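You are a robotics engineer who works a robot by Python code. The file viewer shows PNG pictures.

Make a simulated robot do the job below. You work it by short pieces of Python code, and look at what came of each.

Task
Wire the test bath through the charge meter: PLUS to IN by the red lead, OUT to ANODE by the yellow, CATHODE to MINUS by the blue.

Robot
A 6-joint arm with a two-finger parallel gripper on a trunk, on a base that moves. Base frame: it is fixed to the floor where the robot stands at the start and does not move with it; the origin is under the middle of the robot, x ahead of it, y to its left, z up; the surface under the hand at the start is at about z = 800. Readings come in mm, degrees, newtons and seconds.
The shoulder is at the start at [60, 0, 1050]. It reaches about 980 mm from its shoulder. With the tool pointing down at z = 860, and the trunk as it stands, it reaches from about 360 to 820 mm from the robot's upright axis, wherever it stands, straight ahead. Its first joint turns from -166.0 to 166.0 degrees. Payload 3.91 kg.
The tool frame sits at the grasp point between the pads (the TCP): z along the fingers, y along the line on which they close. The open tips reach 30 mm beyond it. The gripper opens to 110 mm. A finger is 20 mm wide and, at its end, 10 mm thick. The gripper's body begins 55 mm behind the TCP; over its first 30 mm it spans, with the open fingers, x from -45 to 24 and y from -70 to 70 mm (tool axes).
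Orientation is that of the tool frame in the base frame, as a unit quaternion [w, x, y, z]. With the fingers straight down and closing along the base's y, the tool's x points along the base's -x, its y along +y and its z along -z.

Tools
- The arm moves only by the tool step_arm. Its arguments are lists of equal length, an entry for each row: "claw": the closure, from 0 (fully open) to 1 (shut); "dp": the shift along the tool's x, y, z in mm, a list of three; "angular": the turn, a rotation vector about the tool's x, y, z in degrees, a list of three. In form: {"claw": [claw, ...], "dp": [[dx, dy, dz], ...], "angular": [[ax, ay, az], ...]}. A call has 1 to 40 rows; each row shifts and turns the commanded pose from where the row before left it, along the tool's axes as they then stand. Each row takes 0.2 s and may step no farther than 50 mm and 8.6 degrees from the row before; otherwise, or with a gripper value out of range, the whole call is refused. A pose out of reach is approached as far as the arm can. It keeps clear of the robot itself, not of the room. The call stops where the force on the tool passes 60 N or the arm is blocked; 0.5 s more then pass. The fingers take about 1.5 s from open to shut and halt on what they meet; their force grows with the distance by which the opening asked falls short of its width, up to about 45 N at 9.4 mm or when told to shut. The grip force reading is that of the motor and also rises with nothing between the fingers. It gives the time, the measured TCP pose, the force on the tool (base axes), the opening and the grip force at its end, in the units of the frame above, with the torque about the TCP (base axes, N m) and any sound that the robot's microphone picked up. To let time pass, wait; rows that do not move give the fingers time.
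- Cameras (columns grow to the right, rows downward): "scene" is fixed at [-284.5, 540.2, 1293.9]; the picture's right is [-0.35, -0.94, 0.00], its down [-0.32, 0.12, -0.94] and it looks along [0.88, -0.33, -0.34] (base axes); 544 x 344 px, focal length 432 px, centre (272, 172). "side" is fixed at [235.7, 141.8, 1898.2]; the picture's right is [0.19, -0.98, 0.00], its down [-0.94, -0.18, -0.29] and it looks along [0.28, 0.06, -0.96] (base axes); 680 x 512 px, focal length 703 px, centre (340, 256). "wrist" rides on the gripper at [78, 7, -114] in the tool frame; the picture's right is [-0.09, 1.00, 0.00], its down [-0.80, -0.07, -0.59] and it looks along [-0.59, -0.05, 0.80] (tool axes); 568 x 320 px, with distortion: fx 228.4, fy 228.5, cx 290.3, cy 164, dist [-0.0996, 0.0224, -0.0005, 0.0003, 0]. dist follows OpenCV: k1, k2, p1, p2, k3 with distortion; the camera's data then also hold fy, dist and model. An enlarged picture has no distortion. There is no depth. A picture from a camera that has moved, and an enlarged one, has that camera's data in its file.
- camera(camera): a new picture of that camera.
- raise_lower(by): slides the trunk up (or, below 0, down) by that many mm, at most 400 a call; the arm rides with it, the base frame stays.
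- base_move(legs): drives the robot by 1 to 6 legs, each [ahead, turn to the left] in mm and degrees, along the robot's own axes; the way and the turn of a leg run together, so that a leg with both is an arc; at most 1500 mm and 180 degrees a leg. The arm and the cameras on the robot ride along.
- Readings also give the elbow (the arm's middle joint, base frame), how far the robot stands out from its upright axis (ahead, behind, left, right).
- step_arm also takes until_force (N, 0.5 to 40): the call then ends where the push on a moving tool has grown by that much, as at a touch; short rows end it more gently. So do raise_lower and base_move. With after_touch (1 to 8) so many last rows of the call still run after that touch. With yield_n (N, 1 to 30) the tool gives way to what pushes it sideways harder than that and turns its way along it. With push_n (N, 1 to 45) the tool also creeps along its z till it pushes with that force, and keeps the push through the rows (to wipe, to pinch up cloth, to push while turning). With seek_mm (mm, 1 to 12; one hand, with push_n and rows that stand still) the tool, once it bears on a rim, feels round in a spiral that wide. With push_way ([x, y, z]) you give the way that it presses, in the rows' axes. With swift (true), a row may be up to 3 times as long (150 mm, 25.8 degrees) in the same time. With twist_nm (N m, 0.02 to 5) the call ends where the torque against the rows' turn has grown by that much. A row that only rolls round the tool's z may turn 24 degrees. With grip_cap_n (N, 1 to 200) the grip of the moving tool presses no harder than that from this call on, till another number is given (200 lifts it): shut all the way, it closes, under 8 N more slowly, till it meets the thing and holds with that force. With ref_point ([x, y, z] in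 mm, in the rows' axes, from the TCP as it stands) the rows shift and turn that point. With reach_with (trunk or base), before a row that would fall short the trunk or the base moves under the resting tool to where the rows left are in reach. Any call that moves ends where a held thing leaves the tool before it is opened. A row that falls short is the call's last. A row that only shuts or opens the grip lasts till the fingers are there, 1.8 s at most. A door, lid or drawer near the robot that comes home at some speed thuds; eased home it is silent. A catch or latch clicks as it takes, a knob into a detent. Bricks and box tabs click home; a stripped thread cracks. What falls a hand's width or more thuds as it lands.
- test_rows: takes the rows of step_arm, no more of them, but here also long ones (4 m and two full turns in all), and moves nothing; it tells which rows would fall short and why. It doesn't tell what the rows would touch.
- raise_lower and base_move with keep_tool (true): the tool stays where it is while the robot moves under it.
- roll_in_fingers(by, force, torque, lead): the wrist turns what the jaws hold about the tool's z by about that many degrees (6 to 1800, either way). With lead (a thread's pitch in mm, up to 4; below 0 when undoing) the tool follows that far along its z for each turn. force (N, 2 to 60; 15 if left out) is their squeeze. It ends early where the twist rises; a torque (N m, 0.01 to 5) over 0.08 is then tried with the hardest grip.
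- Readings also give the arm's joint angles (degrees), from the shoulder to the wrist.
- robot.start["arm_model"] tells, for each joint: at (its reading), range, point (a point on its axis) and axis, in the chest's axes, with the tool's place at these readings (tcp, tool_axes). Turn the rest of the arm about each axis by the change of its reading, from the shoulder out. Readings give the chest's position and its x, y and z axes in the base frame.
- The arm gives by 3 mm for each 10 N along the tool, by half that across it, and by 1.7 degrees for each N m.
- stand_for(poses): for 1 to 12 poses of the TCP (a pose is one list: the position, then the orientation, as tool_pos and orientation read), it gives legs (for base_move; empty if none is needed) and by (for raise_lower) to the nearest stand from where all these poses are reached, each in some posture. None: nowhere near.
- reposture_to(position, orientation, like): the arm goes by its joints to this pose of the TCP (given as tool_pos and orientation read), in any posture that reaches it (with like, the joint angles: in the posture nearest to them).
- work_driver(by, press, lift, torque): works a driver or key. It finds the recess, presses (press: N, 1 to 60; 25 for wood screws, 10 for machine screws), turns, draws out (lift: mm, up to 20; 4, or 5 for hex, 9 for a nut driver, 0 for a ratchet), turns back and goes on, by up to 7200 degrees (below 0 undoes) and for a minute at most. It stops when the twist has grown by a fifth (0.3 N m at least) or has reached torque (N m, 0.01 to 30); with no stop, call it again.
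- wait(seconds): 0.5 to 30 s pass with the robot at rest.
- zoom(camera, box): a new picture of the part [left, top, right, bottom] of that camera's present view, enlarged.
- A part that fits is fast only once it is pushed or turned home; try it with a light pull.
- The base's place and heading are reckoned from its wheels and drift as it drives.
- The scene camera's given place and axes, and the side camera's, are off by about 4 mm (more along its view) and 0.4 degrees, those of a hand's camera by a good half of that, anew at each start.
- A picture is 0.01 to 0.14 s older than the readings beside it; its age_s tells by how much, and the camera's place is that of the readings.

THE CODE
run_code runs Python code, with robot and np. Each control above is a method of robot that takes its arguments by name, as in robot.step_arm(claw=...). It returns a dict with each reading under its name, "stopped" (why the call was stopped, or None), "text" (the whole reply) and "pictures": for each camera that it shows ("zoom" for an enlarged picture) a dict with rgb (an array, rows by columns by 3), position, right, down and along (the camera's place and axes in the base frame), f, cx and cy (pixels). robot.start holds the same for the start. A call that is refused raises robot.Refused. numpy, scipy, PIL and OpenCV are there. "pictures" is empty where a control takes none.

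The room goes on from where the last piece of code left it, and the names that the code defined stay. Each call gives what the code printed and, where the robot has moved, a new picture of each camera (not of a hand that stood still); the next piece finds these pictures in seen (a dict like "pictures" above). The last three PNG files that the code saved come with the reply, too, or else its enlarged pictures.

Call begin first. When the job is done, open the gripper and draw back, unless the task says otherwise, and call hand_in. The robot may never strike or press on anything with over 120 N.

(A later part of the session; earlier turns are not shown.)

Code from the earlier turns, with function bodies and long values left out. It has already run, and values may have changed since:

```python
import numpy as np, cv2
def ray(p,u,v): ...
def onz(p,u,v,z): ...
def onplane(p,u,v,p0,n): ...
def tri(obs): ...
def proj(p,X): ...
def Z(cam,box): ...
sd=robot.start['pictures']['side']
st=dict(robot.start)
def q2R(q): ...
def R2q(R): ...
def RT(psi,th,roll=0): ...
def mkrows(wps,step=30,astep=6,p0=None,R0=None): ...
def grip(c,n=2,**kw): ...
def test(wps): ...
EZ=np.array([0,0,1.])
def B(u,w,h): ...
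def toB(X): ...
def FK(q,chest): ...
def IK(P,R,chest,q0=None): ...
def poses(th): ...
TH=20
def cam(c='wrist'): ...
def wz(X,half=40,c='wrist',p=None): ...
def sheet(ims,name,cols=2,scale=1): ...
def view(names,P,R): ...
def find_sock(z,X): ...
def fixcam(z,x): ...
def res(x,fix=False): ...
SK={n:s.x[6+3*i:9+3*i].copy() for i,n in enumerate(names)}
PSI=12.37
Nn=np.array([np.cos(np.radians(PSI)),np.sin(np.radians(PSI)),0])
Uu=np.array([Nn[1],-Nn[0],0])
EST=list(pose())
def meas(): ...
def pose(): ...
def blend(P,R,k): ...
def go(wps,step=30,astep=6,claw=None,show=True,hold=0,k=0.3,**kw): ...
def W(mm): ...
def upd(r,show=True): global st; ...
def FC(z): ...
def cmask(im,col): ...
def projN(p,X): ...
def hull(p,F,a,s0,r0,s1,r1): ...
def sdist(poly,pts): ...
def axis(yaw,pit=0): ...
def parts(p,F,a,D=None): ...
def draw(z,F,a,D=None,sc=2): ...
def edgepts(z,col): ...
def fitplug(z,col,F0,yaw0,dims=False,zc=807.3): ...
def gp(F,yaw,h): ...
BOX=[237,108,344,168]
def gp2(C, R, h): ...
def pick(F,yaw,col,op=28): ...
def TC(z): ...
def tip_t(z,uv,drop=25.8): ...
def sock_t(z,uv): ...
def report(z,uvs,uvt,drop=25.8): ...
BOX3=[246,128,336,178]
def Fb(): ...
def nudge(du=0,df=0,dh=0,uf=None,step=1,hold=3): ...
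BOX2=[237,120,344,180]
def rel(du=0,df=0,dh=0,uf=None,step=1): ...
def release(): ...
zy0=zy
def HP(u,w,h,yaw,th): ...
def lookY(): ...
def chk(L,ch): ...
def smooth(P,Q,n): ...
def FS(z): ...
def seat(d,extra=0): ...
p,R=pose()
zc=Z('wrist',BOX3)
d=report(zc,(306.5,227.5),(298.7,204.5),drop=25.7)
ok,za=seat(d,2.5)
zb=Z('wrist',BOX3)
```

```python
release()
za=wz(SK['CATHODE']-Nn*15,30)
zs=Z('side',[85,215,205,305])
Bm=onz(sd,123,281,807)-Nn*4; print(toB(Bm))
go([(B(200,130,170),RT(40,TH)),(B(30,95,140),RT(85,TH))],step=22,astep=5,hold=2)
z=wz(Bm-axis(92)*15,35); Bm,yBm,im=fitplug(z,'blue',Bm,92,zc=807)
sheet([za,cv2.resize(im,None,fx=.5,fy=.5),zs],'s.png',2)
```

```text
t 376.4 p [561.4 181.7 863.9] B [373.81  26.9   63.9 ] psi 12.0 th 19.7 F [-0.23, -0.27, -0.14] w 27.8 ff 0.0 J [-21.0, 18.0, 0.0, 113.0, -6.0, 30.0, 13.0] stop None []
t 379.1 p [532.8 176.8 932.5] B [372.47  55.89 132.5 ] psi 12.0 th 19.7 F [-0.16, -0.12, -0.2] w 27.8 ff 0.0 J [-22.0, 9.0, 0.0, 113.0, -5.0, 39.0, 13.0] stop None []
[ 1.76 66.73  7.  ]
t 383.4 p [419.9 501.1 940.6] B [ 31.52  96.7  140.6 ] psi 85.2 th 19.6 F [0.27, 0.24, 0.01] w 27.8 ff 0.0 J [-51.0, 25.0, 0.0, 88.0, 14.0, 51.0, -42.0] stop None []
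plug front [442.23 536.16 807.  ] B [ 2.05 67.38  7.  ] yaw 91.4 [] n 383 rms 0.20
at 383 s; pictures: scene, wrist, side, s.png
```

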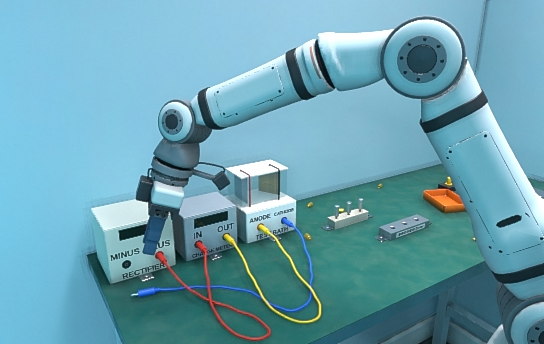

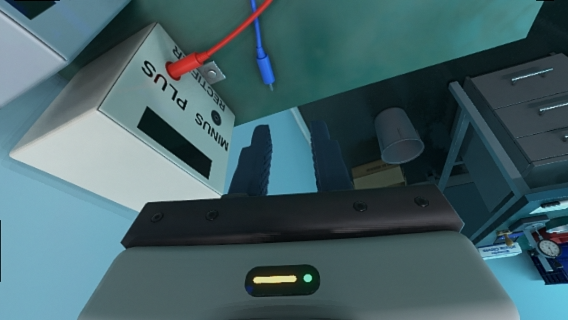

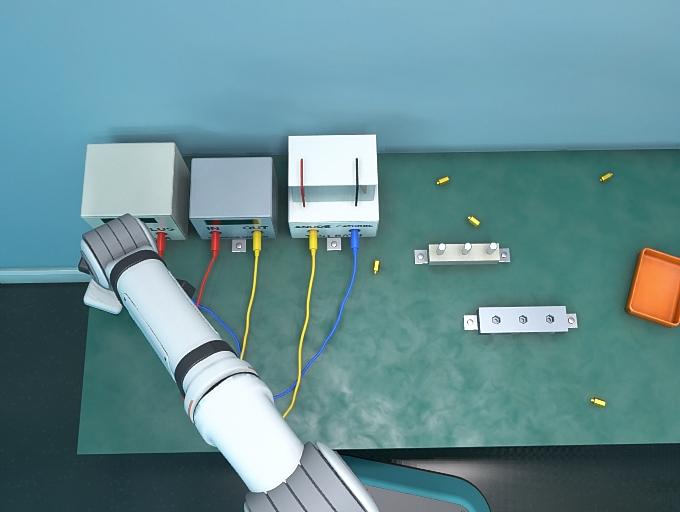

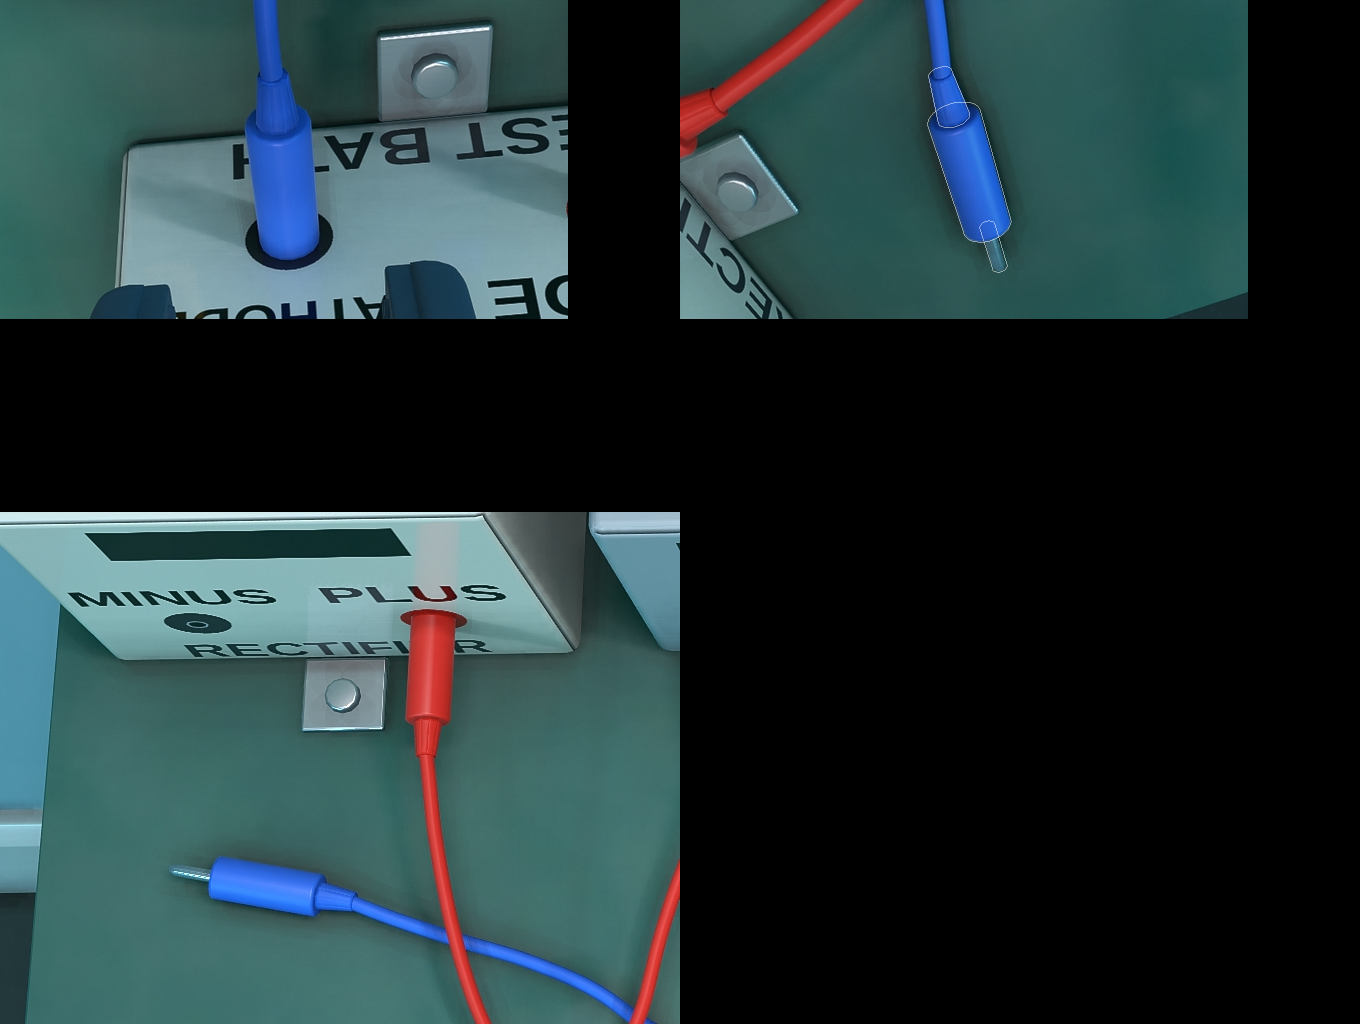

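```python
go([(gp(Bm,yBm,110),RT(yBm,TH))],step=10,claw=W(26))
go([(gp(Bm,yBm,60),None)],step=5,until_force=3)
zs=Z('scene',[90,170,250,310])
if not st['stopped']:
    Bm,yBm,im=pick(Bm,yBm,'blue',26)
    if meas()[0][2]<835:
        grip(1.0,2); za=Z('wrist',BOX)
        sheet([im,za,zs,Z('scene',[90,170,250,310])],'s1.png',2)
```

```text
t 384.7 p [442.1 511.2 909.1] B [ 26.41  72.85 109.1 ] psi 91.8 th 20.2 F [-0.1, -0.3, 0.0] w 26.3 ff 0.0 J [-49.0, 30.0, 0.0, 85.0, 18.0, 51.0, -52.0] stop None []
t 387.1 p [441.8 510.9 857.7] B [26.64 73.21 57.7 ] psi 91.8 th 20.2 F [-0.2, -0.4, -0.1] w 26.3 ff 0.0 J [-49.0, 33.0, 0.0, 89.0, 19.0, 45.0, -55.0] stop None []
t 388.3 p [441.7 510.2 844. ] B [27.3  73.45 44.  ] psi 91.2 th 20.1 F [0.23, -0.43, -0.13] w 26.3 ff 0.0 J [-49.0, 34.0, 0.0, 90.0, 20.0, 43.0, -55.0] stop None []
plug front [443.74 536.98 807.  ] B [ 1.57 65.73  7.  ] yaw 91.7 [] n 403 rms 0.23
t 389.3 p [444.1 511.6 836.4] B [26.44 70.81 36.4 ] psi 91.8 th 20.2 F [-0.9, -0.5, 0.1] w 26.3 ff 0.0 J [-49.0, 35.0, 0.0, 90.0, 20.0, 42.0, -56.0] stop None []
t 391.9 p [443.6 511.2 831.8] B [26.73 71.38 31.8 ] psi 91.7 th 20.1 F [-0.2, 0.8, 0.4] w 26.3 ff 0.0 J [-49.0, 35.0, 0.0, 90.0, 20.0, 42.0, -57.0] stop stopped in row 10: the force on the tool changed by as much as was asked; the commanded pose now lies on the row's line, as far along as the tool got []
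t 392.3 p [444.7 511.  832. ] B [27.16 70.35 32.  ] psi 91.7 th 20.1 F [0.4, 0.0, 0.0] w 26.5 ff 0.0 J [-49.0, 35.0, 0.0, 90.0, 20.0, 42.0, -57.0] stop None []
t 393.3 p [444.7 511.6 832.7] B [26.57 70.22 32.7 ] psi 91.7 th 19.9 F [0.05, 0.01, 0.22] w 10.9 ff 44.6 J [-49.0, 35.0, 0.0, 90.0, 20.0, 42.0, -57.0] stop None []
at 393 s; pictures: scene, wrist, side, s1.png
```

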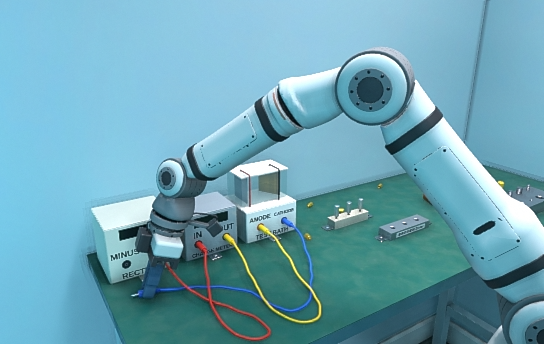

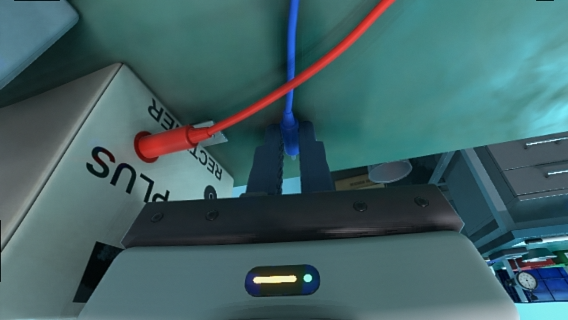

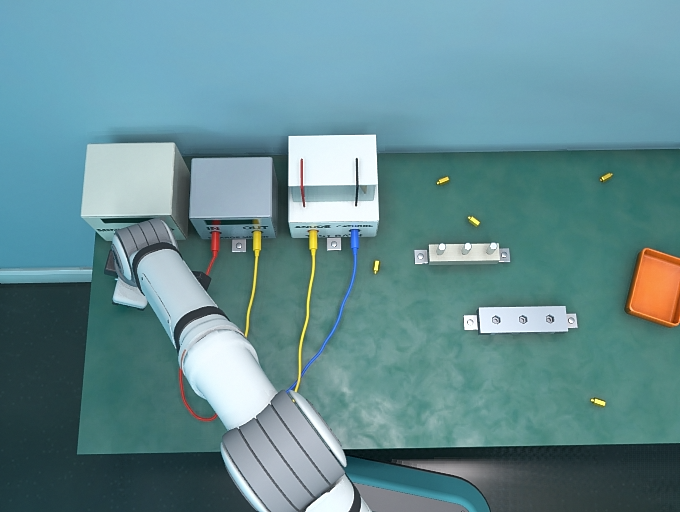

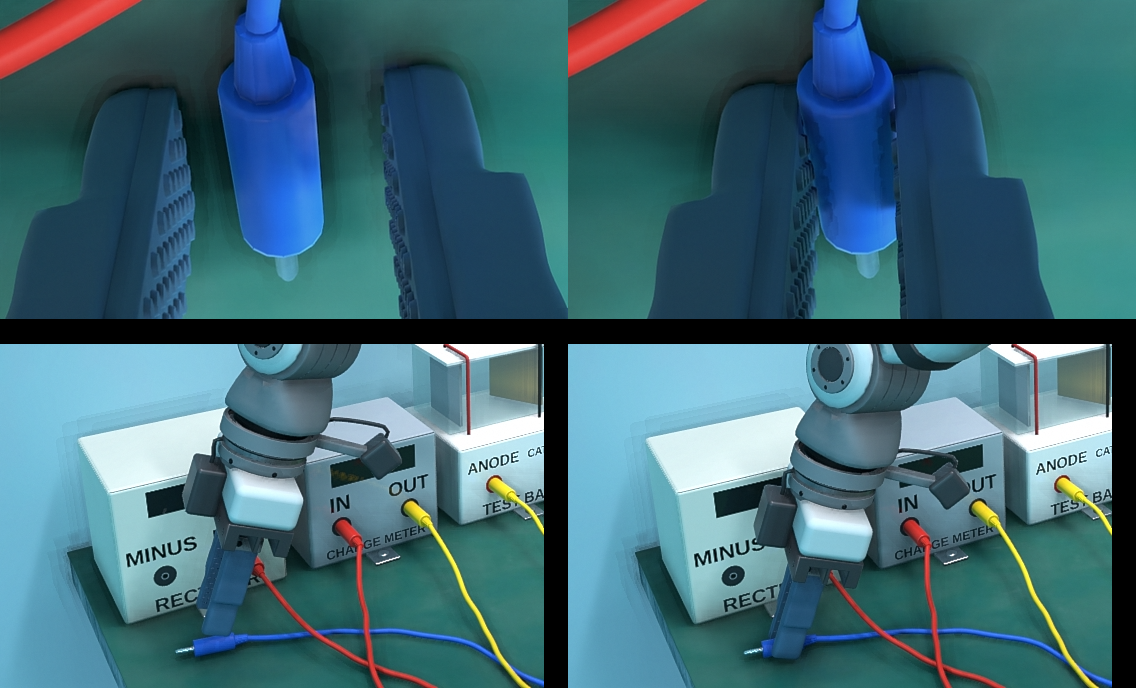

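```python
go([(B(22,80,42),None),(B(12,92,52),RT(80,TH)),(B(3,92,58),RT(45,TH)),(B(0,85,62),RT(PSI,TH)),(B(0,56,62),None)],step=8,astep=4,hold=3)
zc=Z('wrist',BOX2); sheet([zc],'s.png',1,2)
```

```text
t 399.4 p [454.  541.2 860.2] B [-0.35 54.8  60.2 ] psi 12.6 th 19.9 F [0.03, -0.24, -0.02] w 10.9 ff 45.1 J [-58.0, 38.0, 0.0, 81.0, -19.0, 49.0, 56.0] stop None []
at 399 s; pictures: scene, wrist, side, s.png
```

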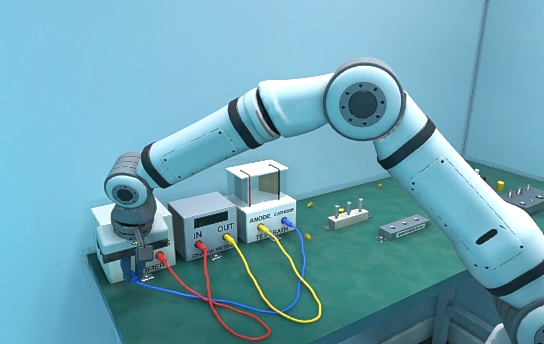

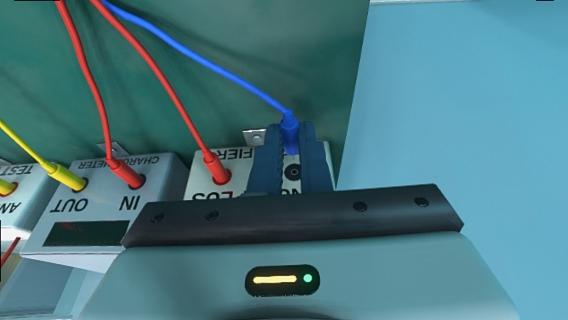

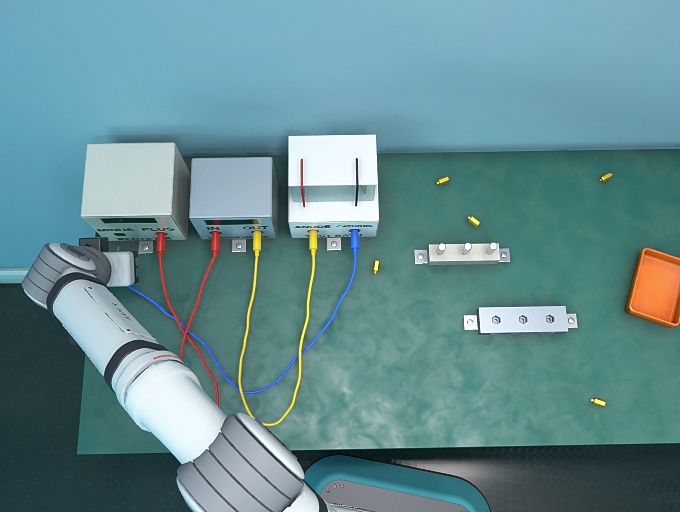

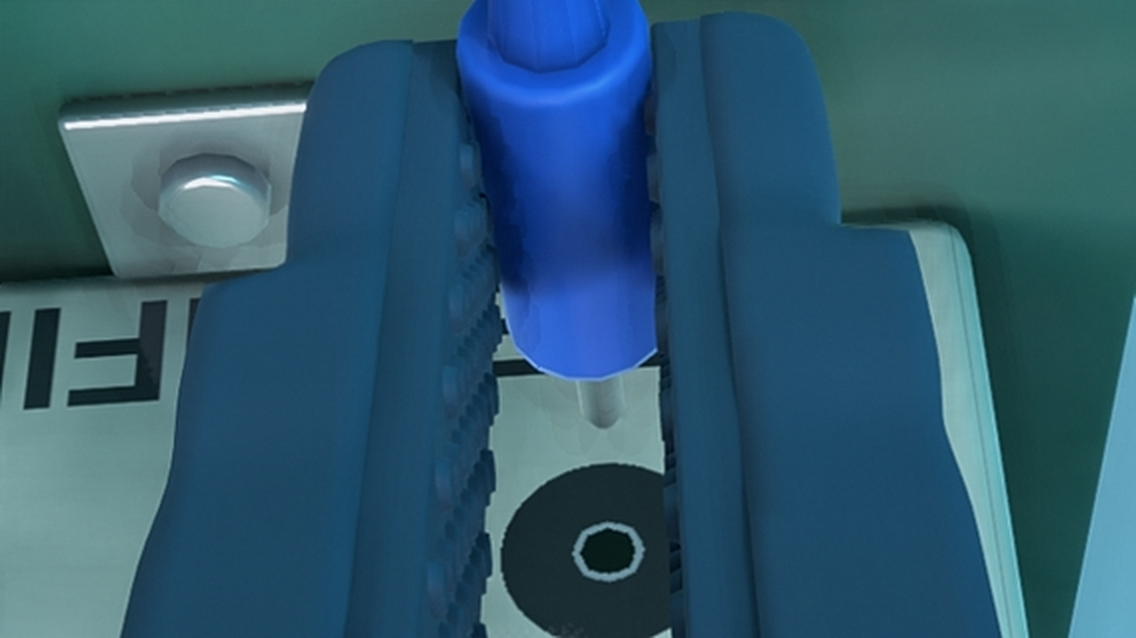

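```python
d=report(zc,(304.2,276),(300.3,204.3),drop=25.8)
p,R=pose(); go([(p+Uu*(d@Uu)+EZ*d[2]+Nn*(d@Nn-5),RT(PSI,TH))],step=4,hold=3)
zc=Z('wrist',BOX3); sheet([zc],'s.png',1,2)
```

```text
socket B [ 0.33 -0.   37.  ] ball B [-0.3  19.08 35.64] need du 0.63 dfwd 19.08 dh 1.35
t 400.9 p [466.  542.  862.1] B [ 1.44 42.91 62.1 ] psi 12.1 th 20.0 F [-0.19, 0.1, -0.37] w 10.9 ff 45.0 J [-57.0, 39.0, 0.0, 78.0, -18.0, 50.0, 55.0] stop None []
at 401 s; pictures: scene, wrist, side, s.png
```

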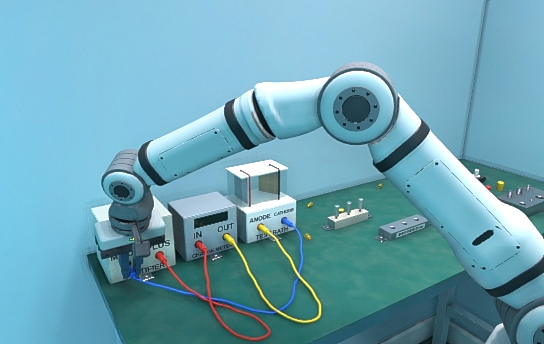

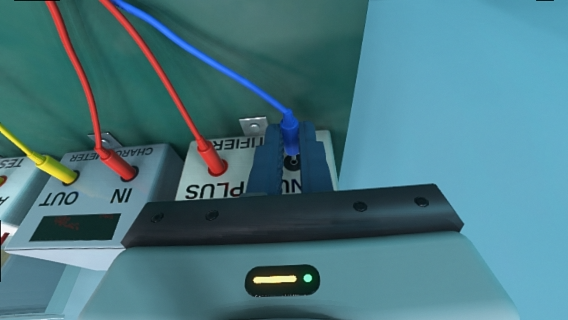

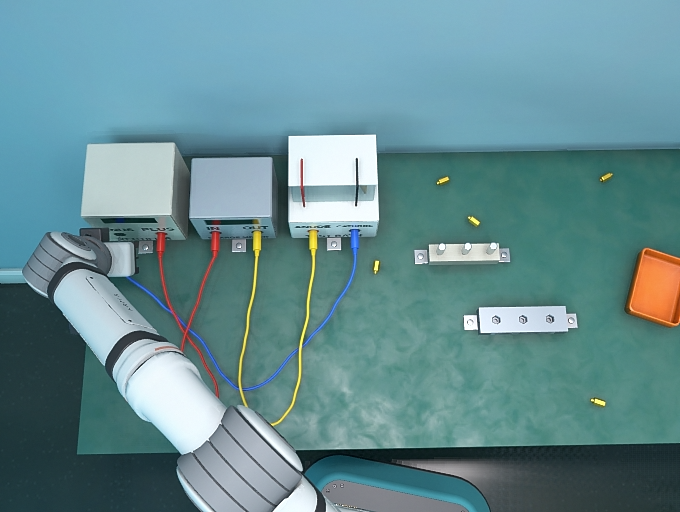

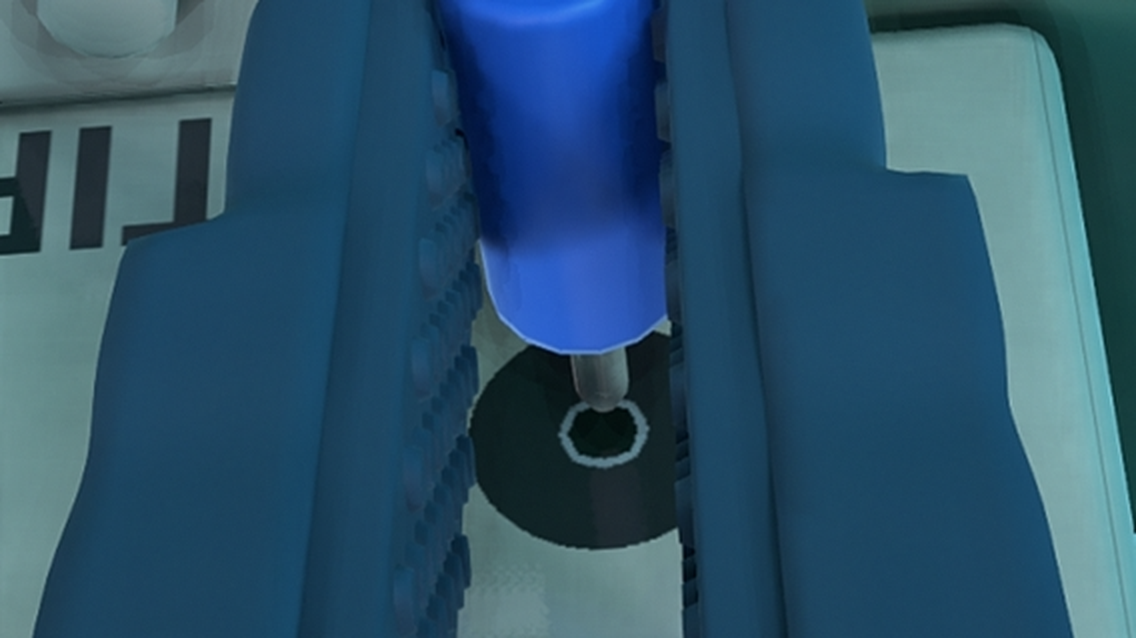

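```python
d=report(zc,(302,216.5),(300.7,193.8),drop=25.8)
ok,za=seat(d,0)
zb=Z('wrist',BOX3); sheet([za,zb],'s.png',2)
```

```text
socket B [ 0.78 -0.   36.76] ball B [ 0.6   5.36 36.81] need du 0.18 dfwd 5.36 dh -0.05
meas [-0.36 41.79 63.  ] F(u,fwd,h) [-0.1  -0.15 -0.54] w 10.9  []
meas [ 0.45 32.96 62.6 ] F(u,fwd,h) [ 0.84 -3.22 -2.44] w 10.9  []
meas [ 0.15 30.13 63.1 ] F(u,fwd,h) [ 0.82 -3.56 -2.38] w 10.9  []
meas [ 0.41 29.88 62.4 ] F(u,fwd,h) [ 1.55 -5.69 -2.19] w 10.9  []
meas [ 0.45 28.76 62.2 ] F(u,fwd,h) [ 0.58 -7.46 -1.27] w 10.9  []
meas [ 0.58 28.18 62.3 ] F(u,fwd,h) [  1.13 -10.74  -2.46] w 10.9  []
meas [ 0.17 24.91 62.1 ] F(u,fwd,h) [ 1.63 -8.86 -1.17] w 10.9  ['heard: snap']
meas [ 0.78 24.44 61.6 ] F(u,fwd,h) [  1.37 -11.68  -0.35] w 10.9  []
meas [ 0.81 24.34 61.8 ] F(u,fwd,h) [  0.64 -17.5   -0.07] w 10.9  []
meas [ 0.83 24.24 61.8 ] F(u,fwd,h) [ -0.32 -19.01  -0.07] w 10.9  []
pull
meas [ 0.81 24.34 61.7 ] F(u,fwd,h) [  0.19 -13.9   -0.63] w 10.9  []
meas [ 0.88 24.46 61.6 ] F(u,fwd,h) [ 0.35 -8.66 -0.84] w 10.9  []
meas [ 0.96 24.58 61.4 ] F(u,fwd,h) [-0.34 -5.45 -1.06] w 10.9  []
meas [ 0.86 24.55 61.4 ] F(u,fwd,h) [ 0.11 -2.83 -0.82] w 10.9  []
meas [ 0.94 24.67 61.3 ] F(u,fwd,h) [-2.02  0.93 -1.98] w 10.9  []
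meas [ 0.91 24.77 61.2 ] F(u,fwd,h) [-1.25  3.16  0.03] w 10.9  []
moved under pull 0.5312370724708302
meas [ 0.96 24.58 61.4 ] F(u,fwd,h) [-1.11 -2.37 -1.67] w 10.9  []
at 421 s; pictures: scene, wrist, side, s.png
```

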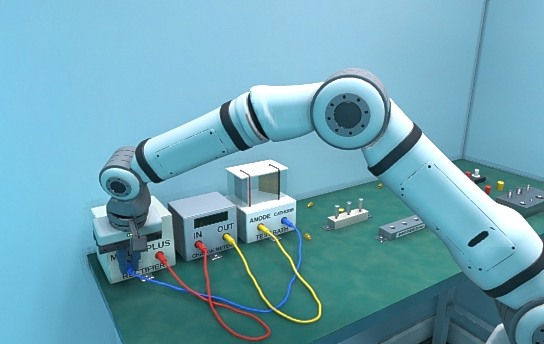

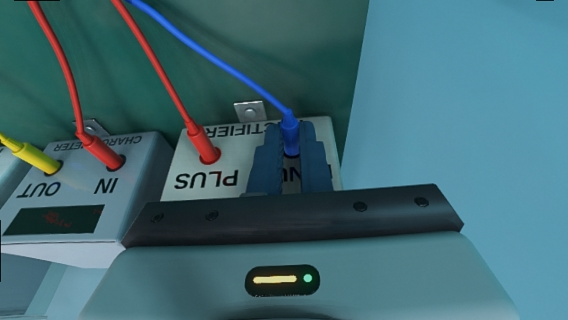

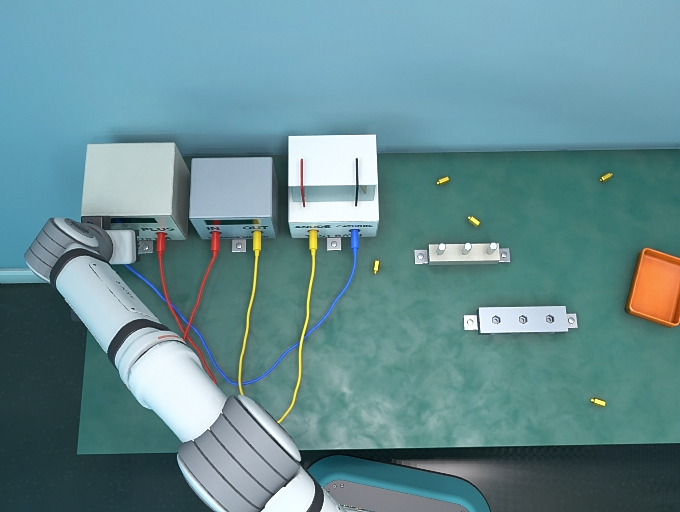

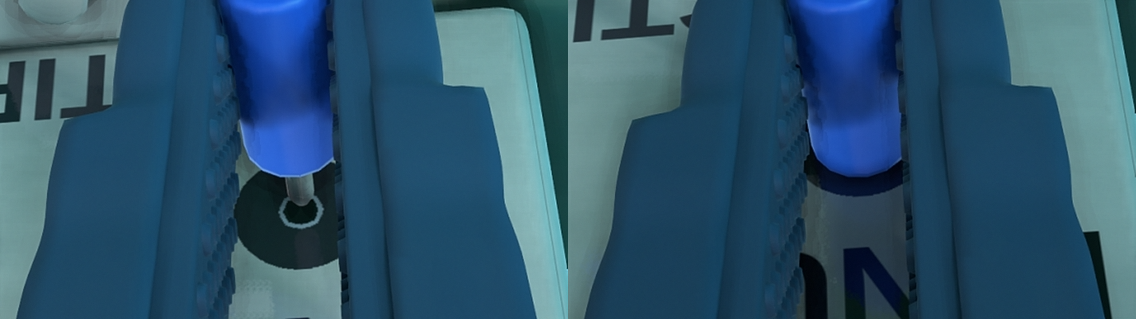

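```python
release()
go([(B(40,150,260),RT(PSI,10)),(np.array([271.6,347.1,1150]),RT(0,0))],step=25,astep=4,hold=1)
grip(0.0,2)
upd(robot.raise_lower(by=120)); EST[0],EST[1]=meas()
upd(robot.wait(seconds=3))
a=Z('side',[100,195,240,285]); b=Z('side',[235,195,375,285]); c=Z('scene',[85,170,315,315]); d_=Z('side',[390,135,630,285])
sheet([a,b],'s1.png',2); sheet([c],'s2.png',1,1.8); sheet([zy0,d_],'s3.png',2)
```

```text
t 422.4 p [485.6 545.5 863.4] B [ 2.22 23.01 63.4 ] psi 12.5 th 19.7 F [-0.93, -0.04, -0.51] w 27.7 ff 0.0 J [-56.0, 41.0, 0.0, 74.0, -17.0, 52.0, 53.0] stop None []
t 425.4 p [456.2 539.8 932.8] B [  1.49  52.95 132.8 ] psi 12.5 th 19.7 F [0.17, -0.03, -0.13] w 27.7 ff 0.1 J [-58.0, 34.0, 0.0, 74.0, -17.0, 58.0, 53.0] stop None []
t 428.9 p [ 271.1  345.8 1150. ] B [151.34 275.31 350.  ] psi -0.0 th 0.3 F [-0.1, 0.0, 0.2] w 27.7 ff 0.0 J [-59.0, 0.0, 0.0, 87.0, -0.0, 93.0, 59.0] stop None []
t 430.5 p [ 271.1  345.8 1149.5] B [151.34 275.31 349.5 ] psi -0.0 th 0.3 F [-0.05, -0.33, 0.16] w 109.8 ff 0.1 J [-59.0, 0.0, 0.0, 87.0, -0.0, 92.0, 59.0] stop None []
t 432.5 p [ 272.4  347.1 1270.3] B [150.34 273.76 470.3 ] psi -0.0 th 0.3 F [-0.5, -0.7, 0.8] w 109.8 ff 0.0 J [-59.0, 0.0, 0.0, 87.0, -0.0, 92.0, 59.0] stop None []
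t 435.5 p [ 272.3  347.  1270.7] B [150.42 273.88 470.7 ] psi -0.0 th 0.3 F [-0.1, 0.01, 0.02] w 109.8 ff 0.0 J [-59.0, 0.0, 0.0, 87.0, -0.0, 93.0, 59.0] stop None []
at 436 s; pictures: scene, wrist, side, s1.png, s2.png, s3.png
```

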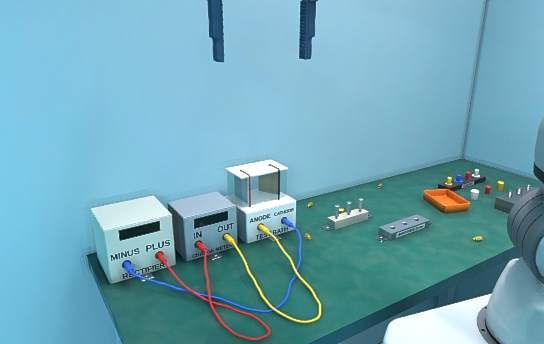

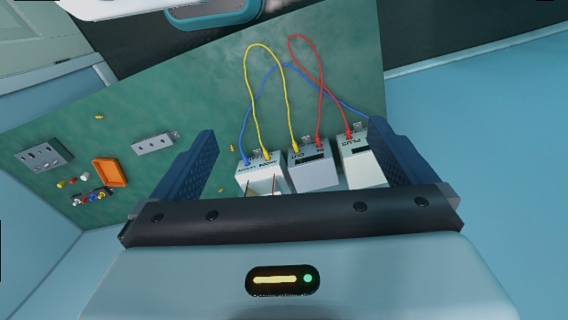

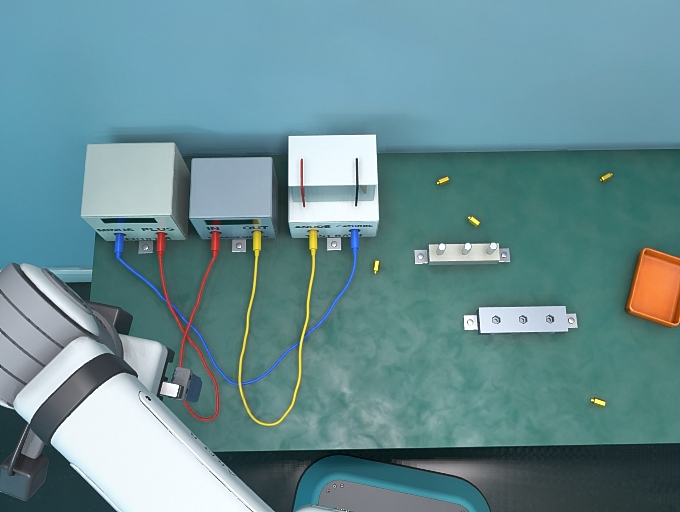

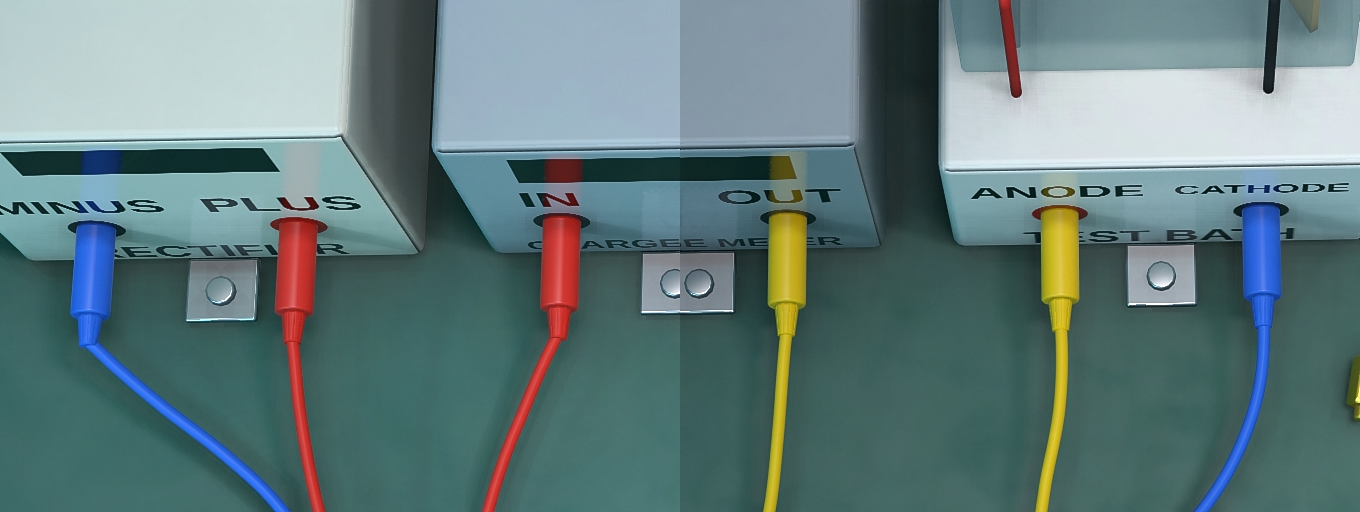

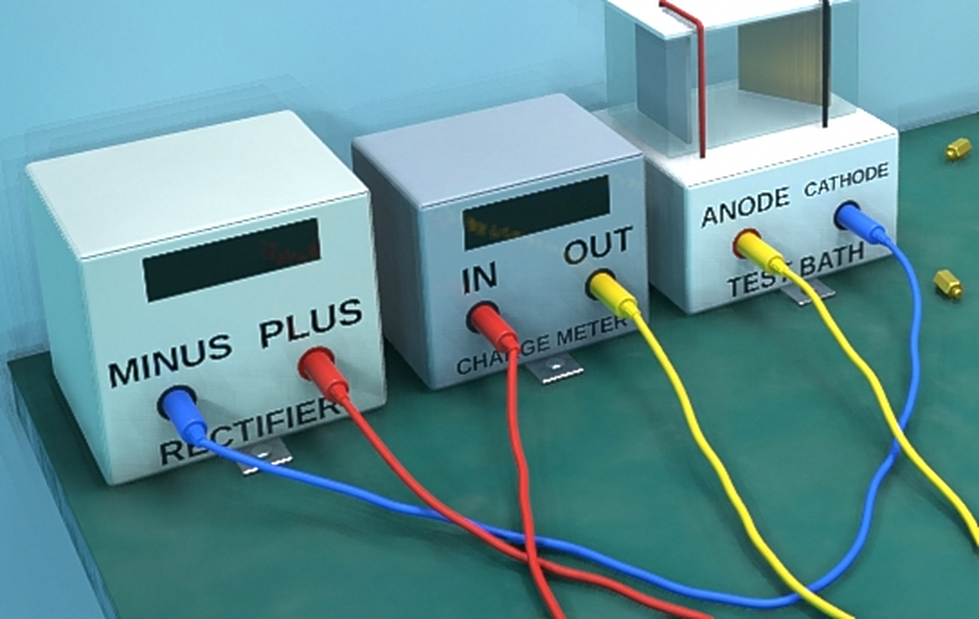

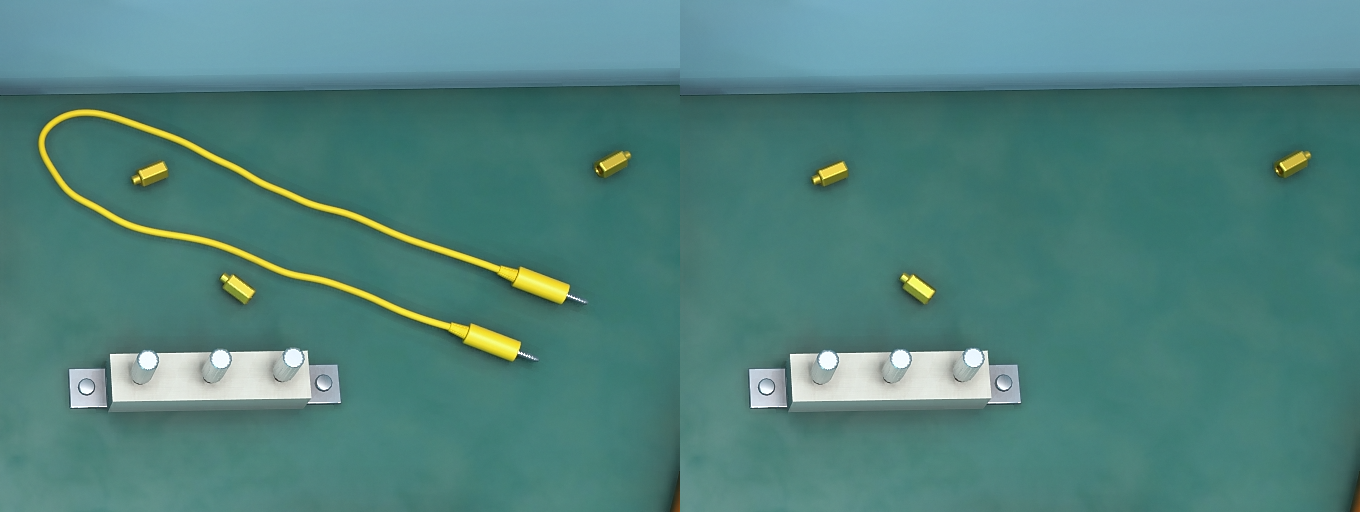

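Request:
hand_in()

```text
Handed in.
```

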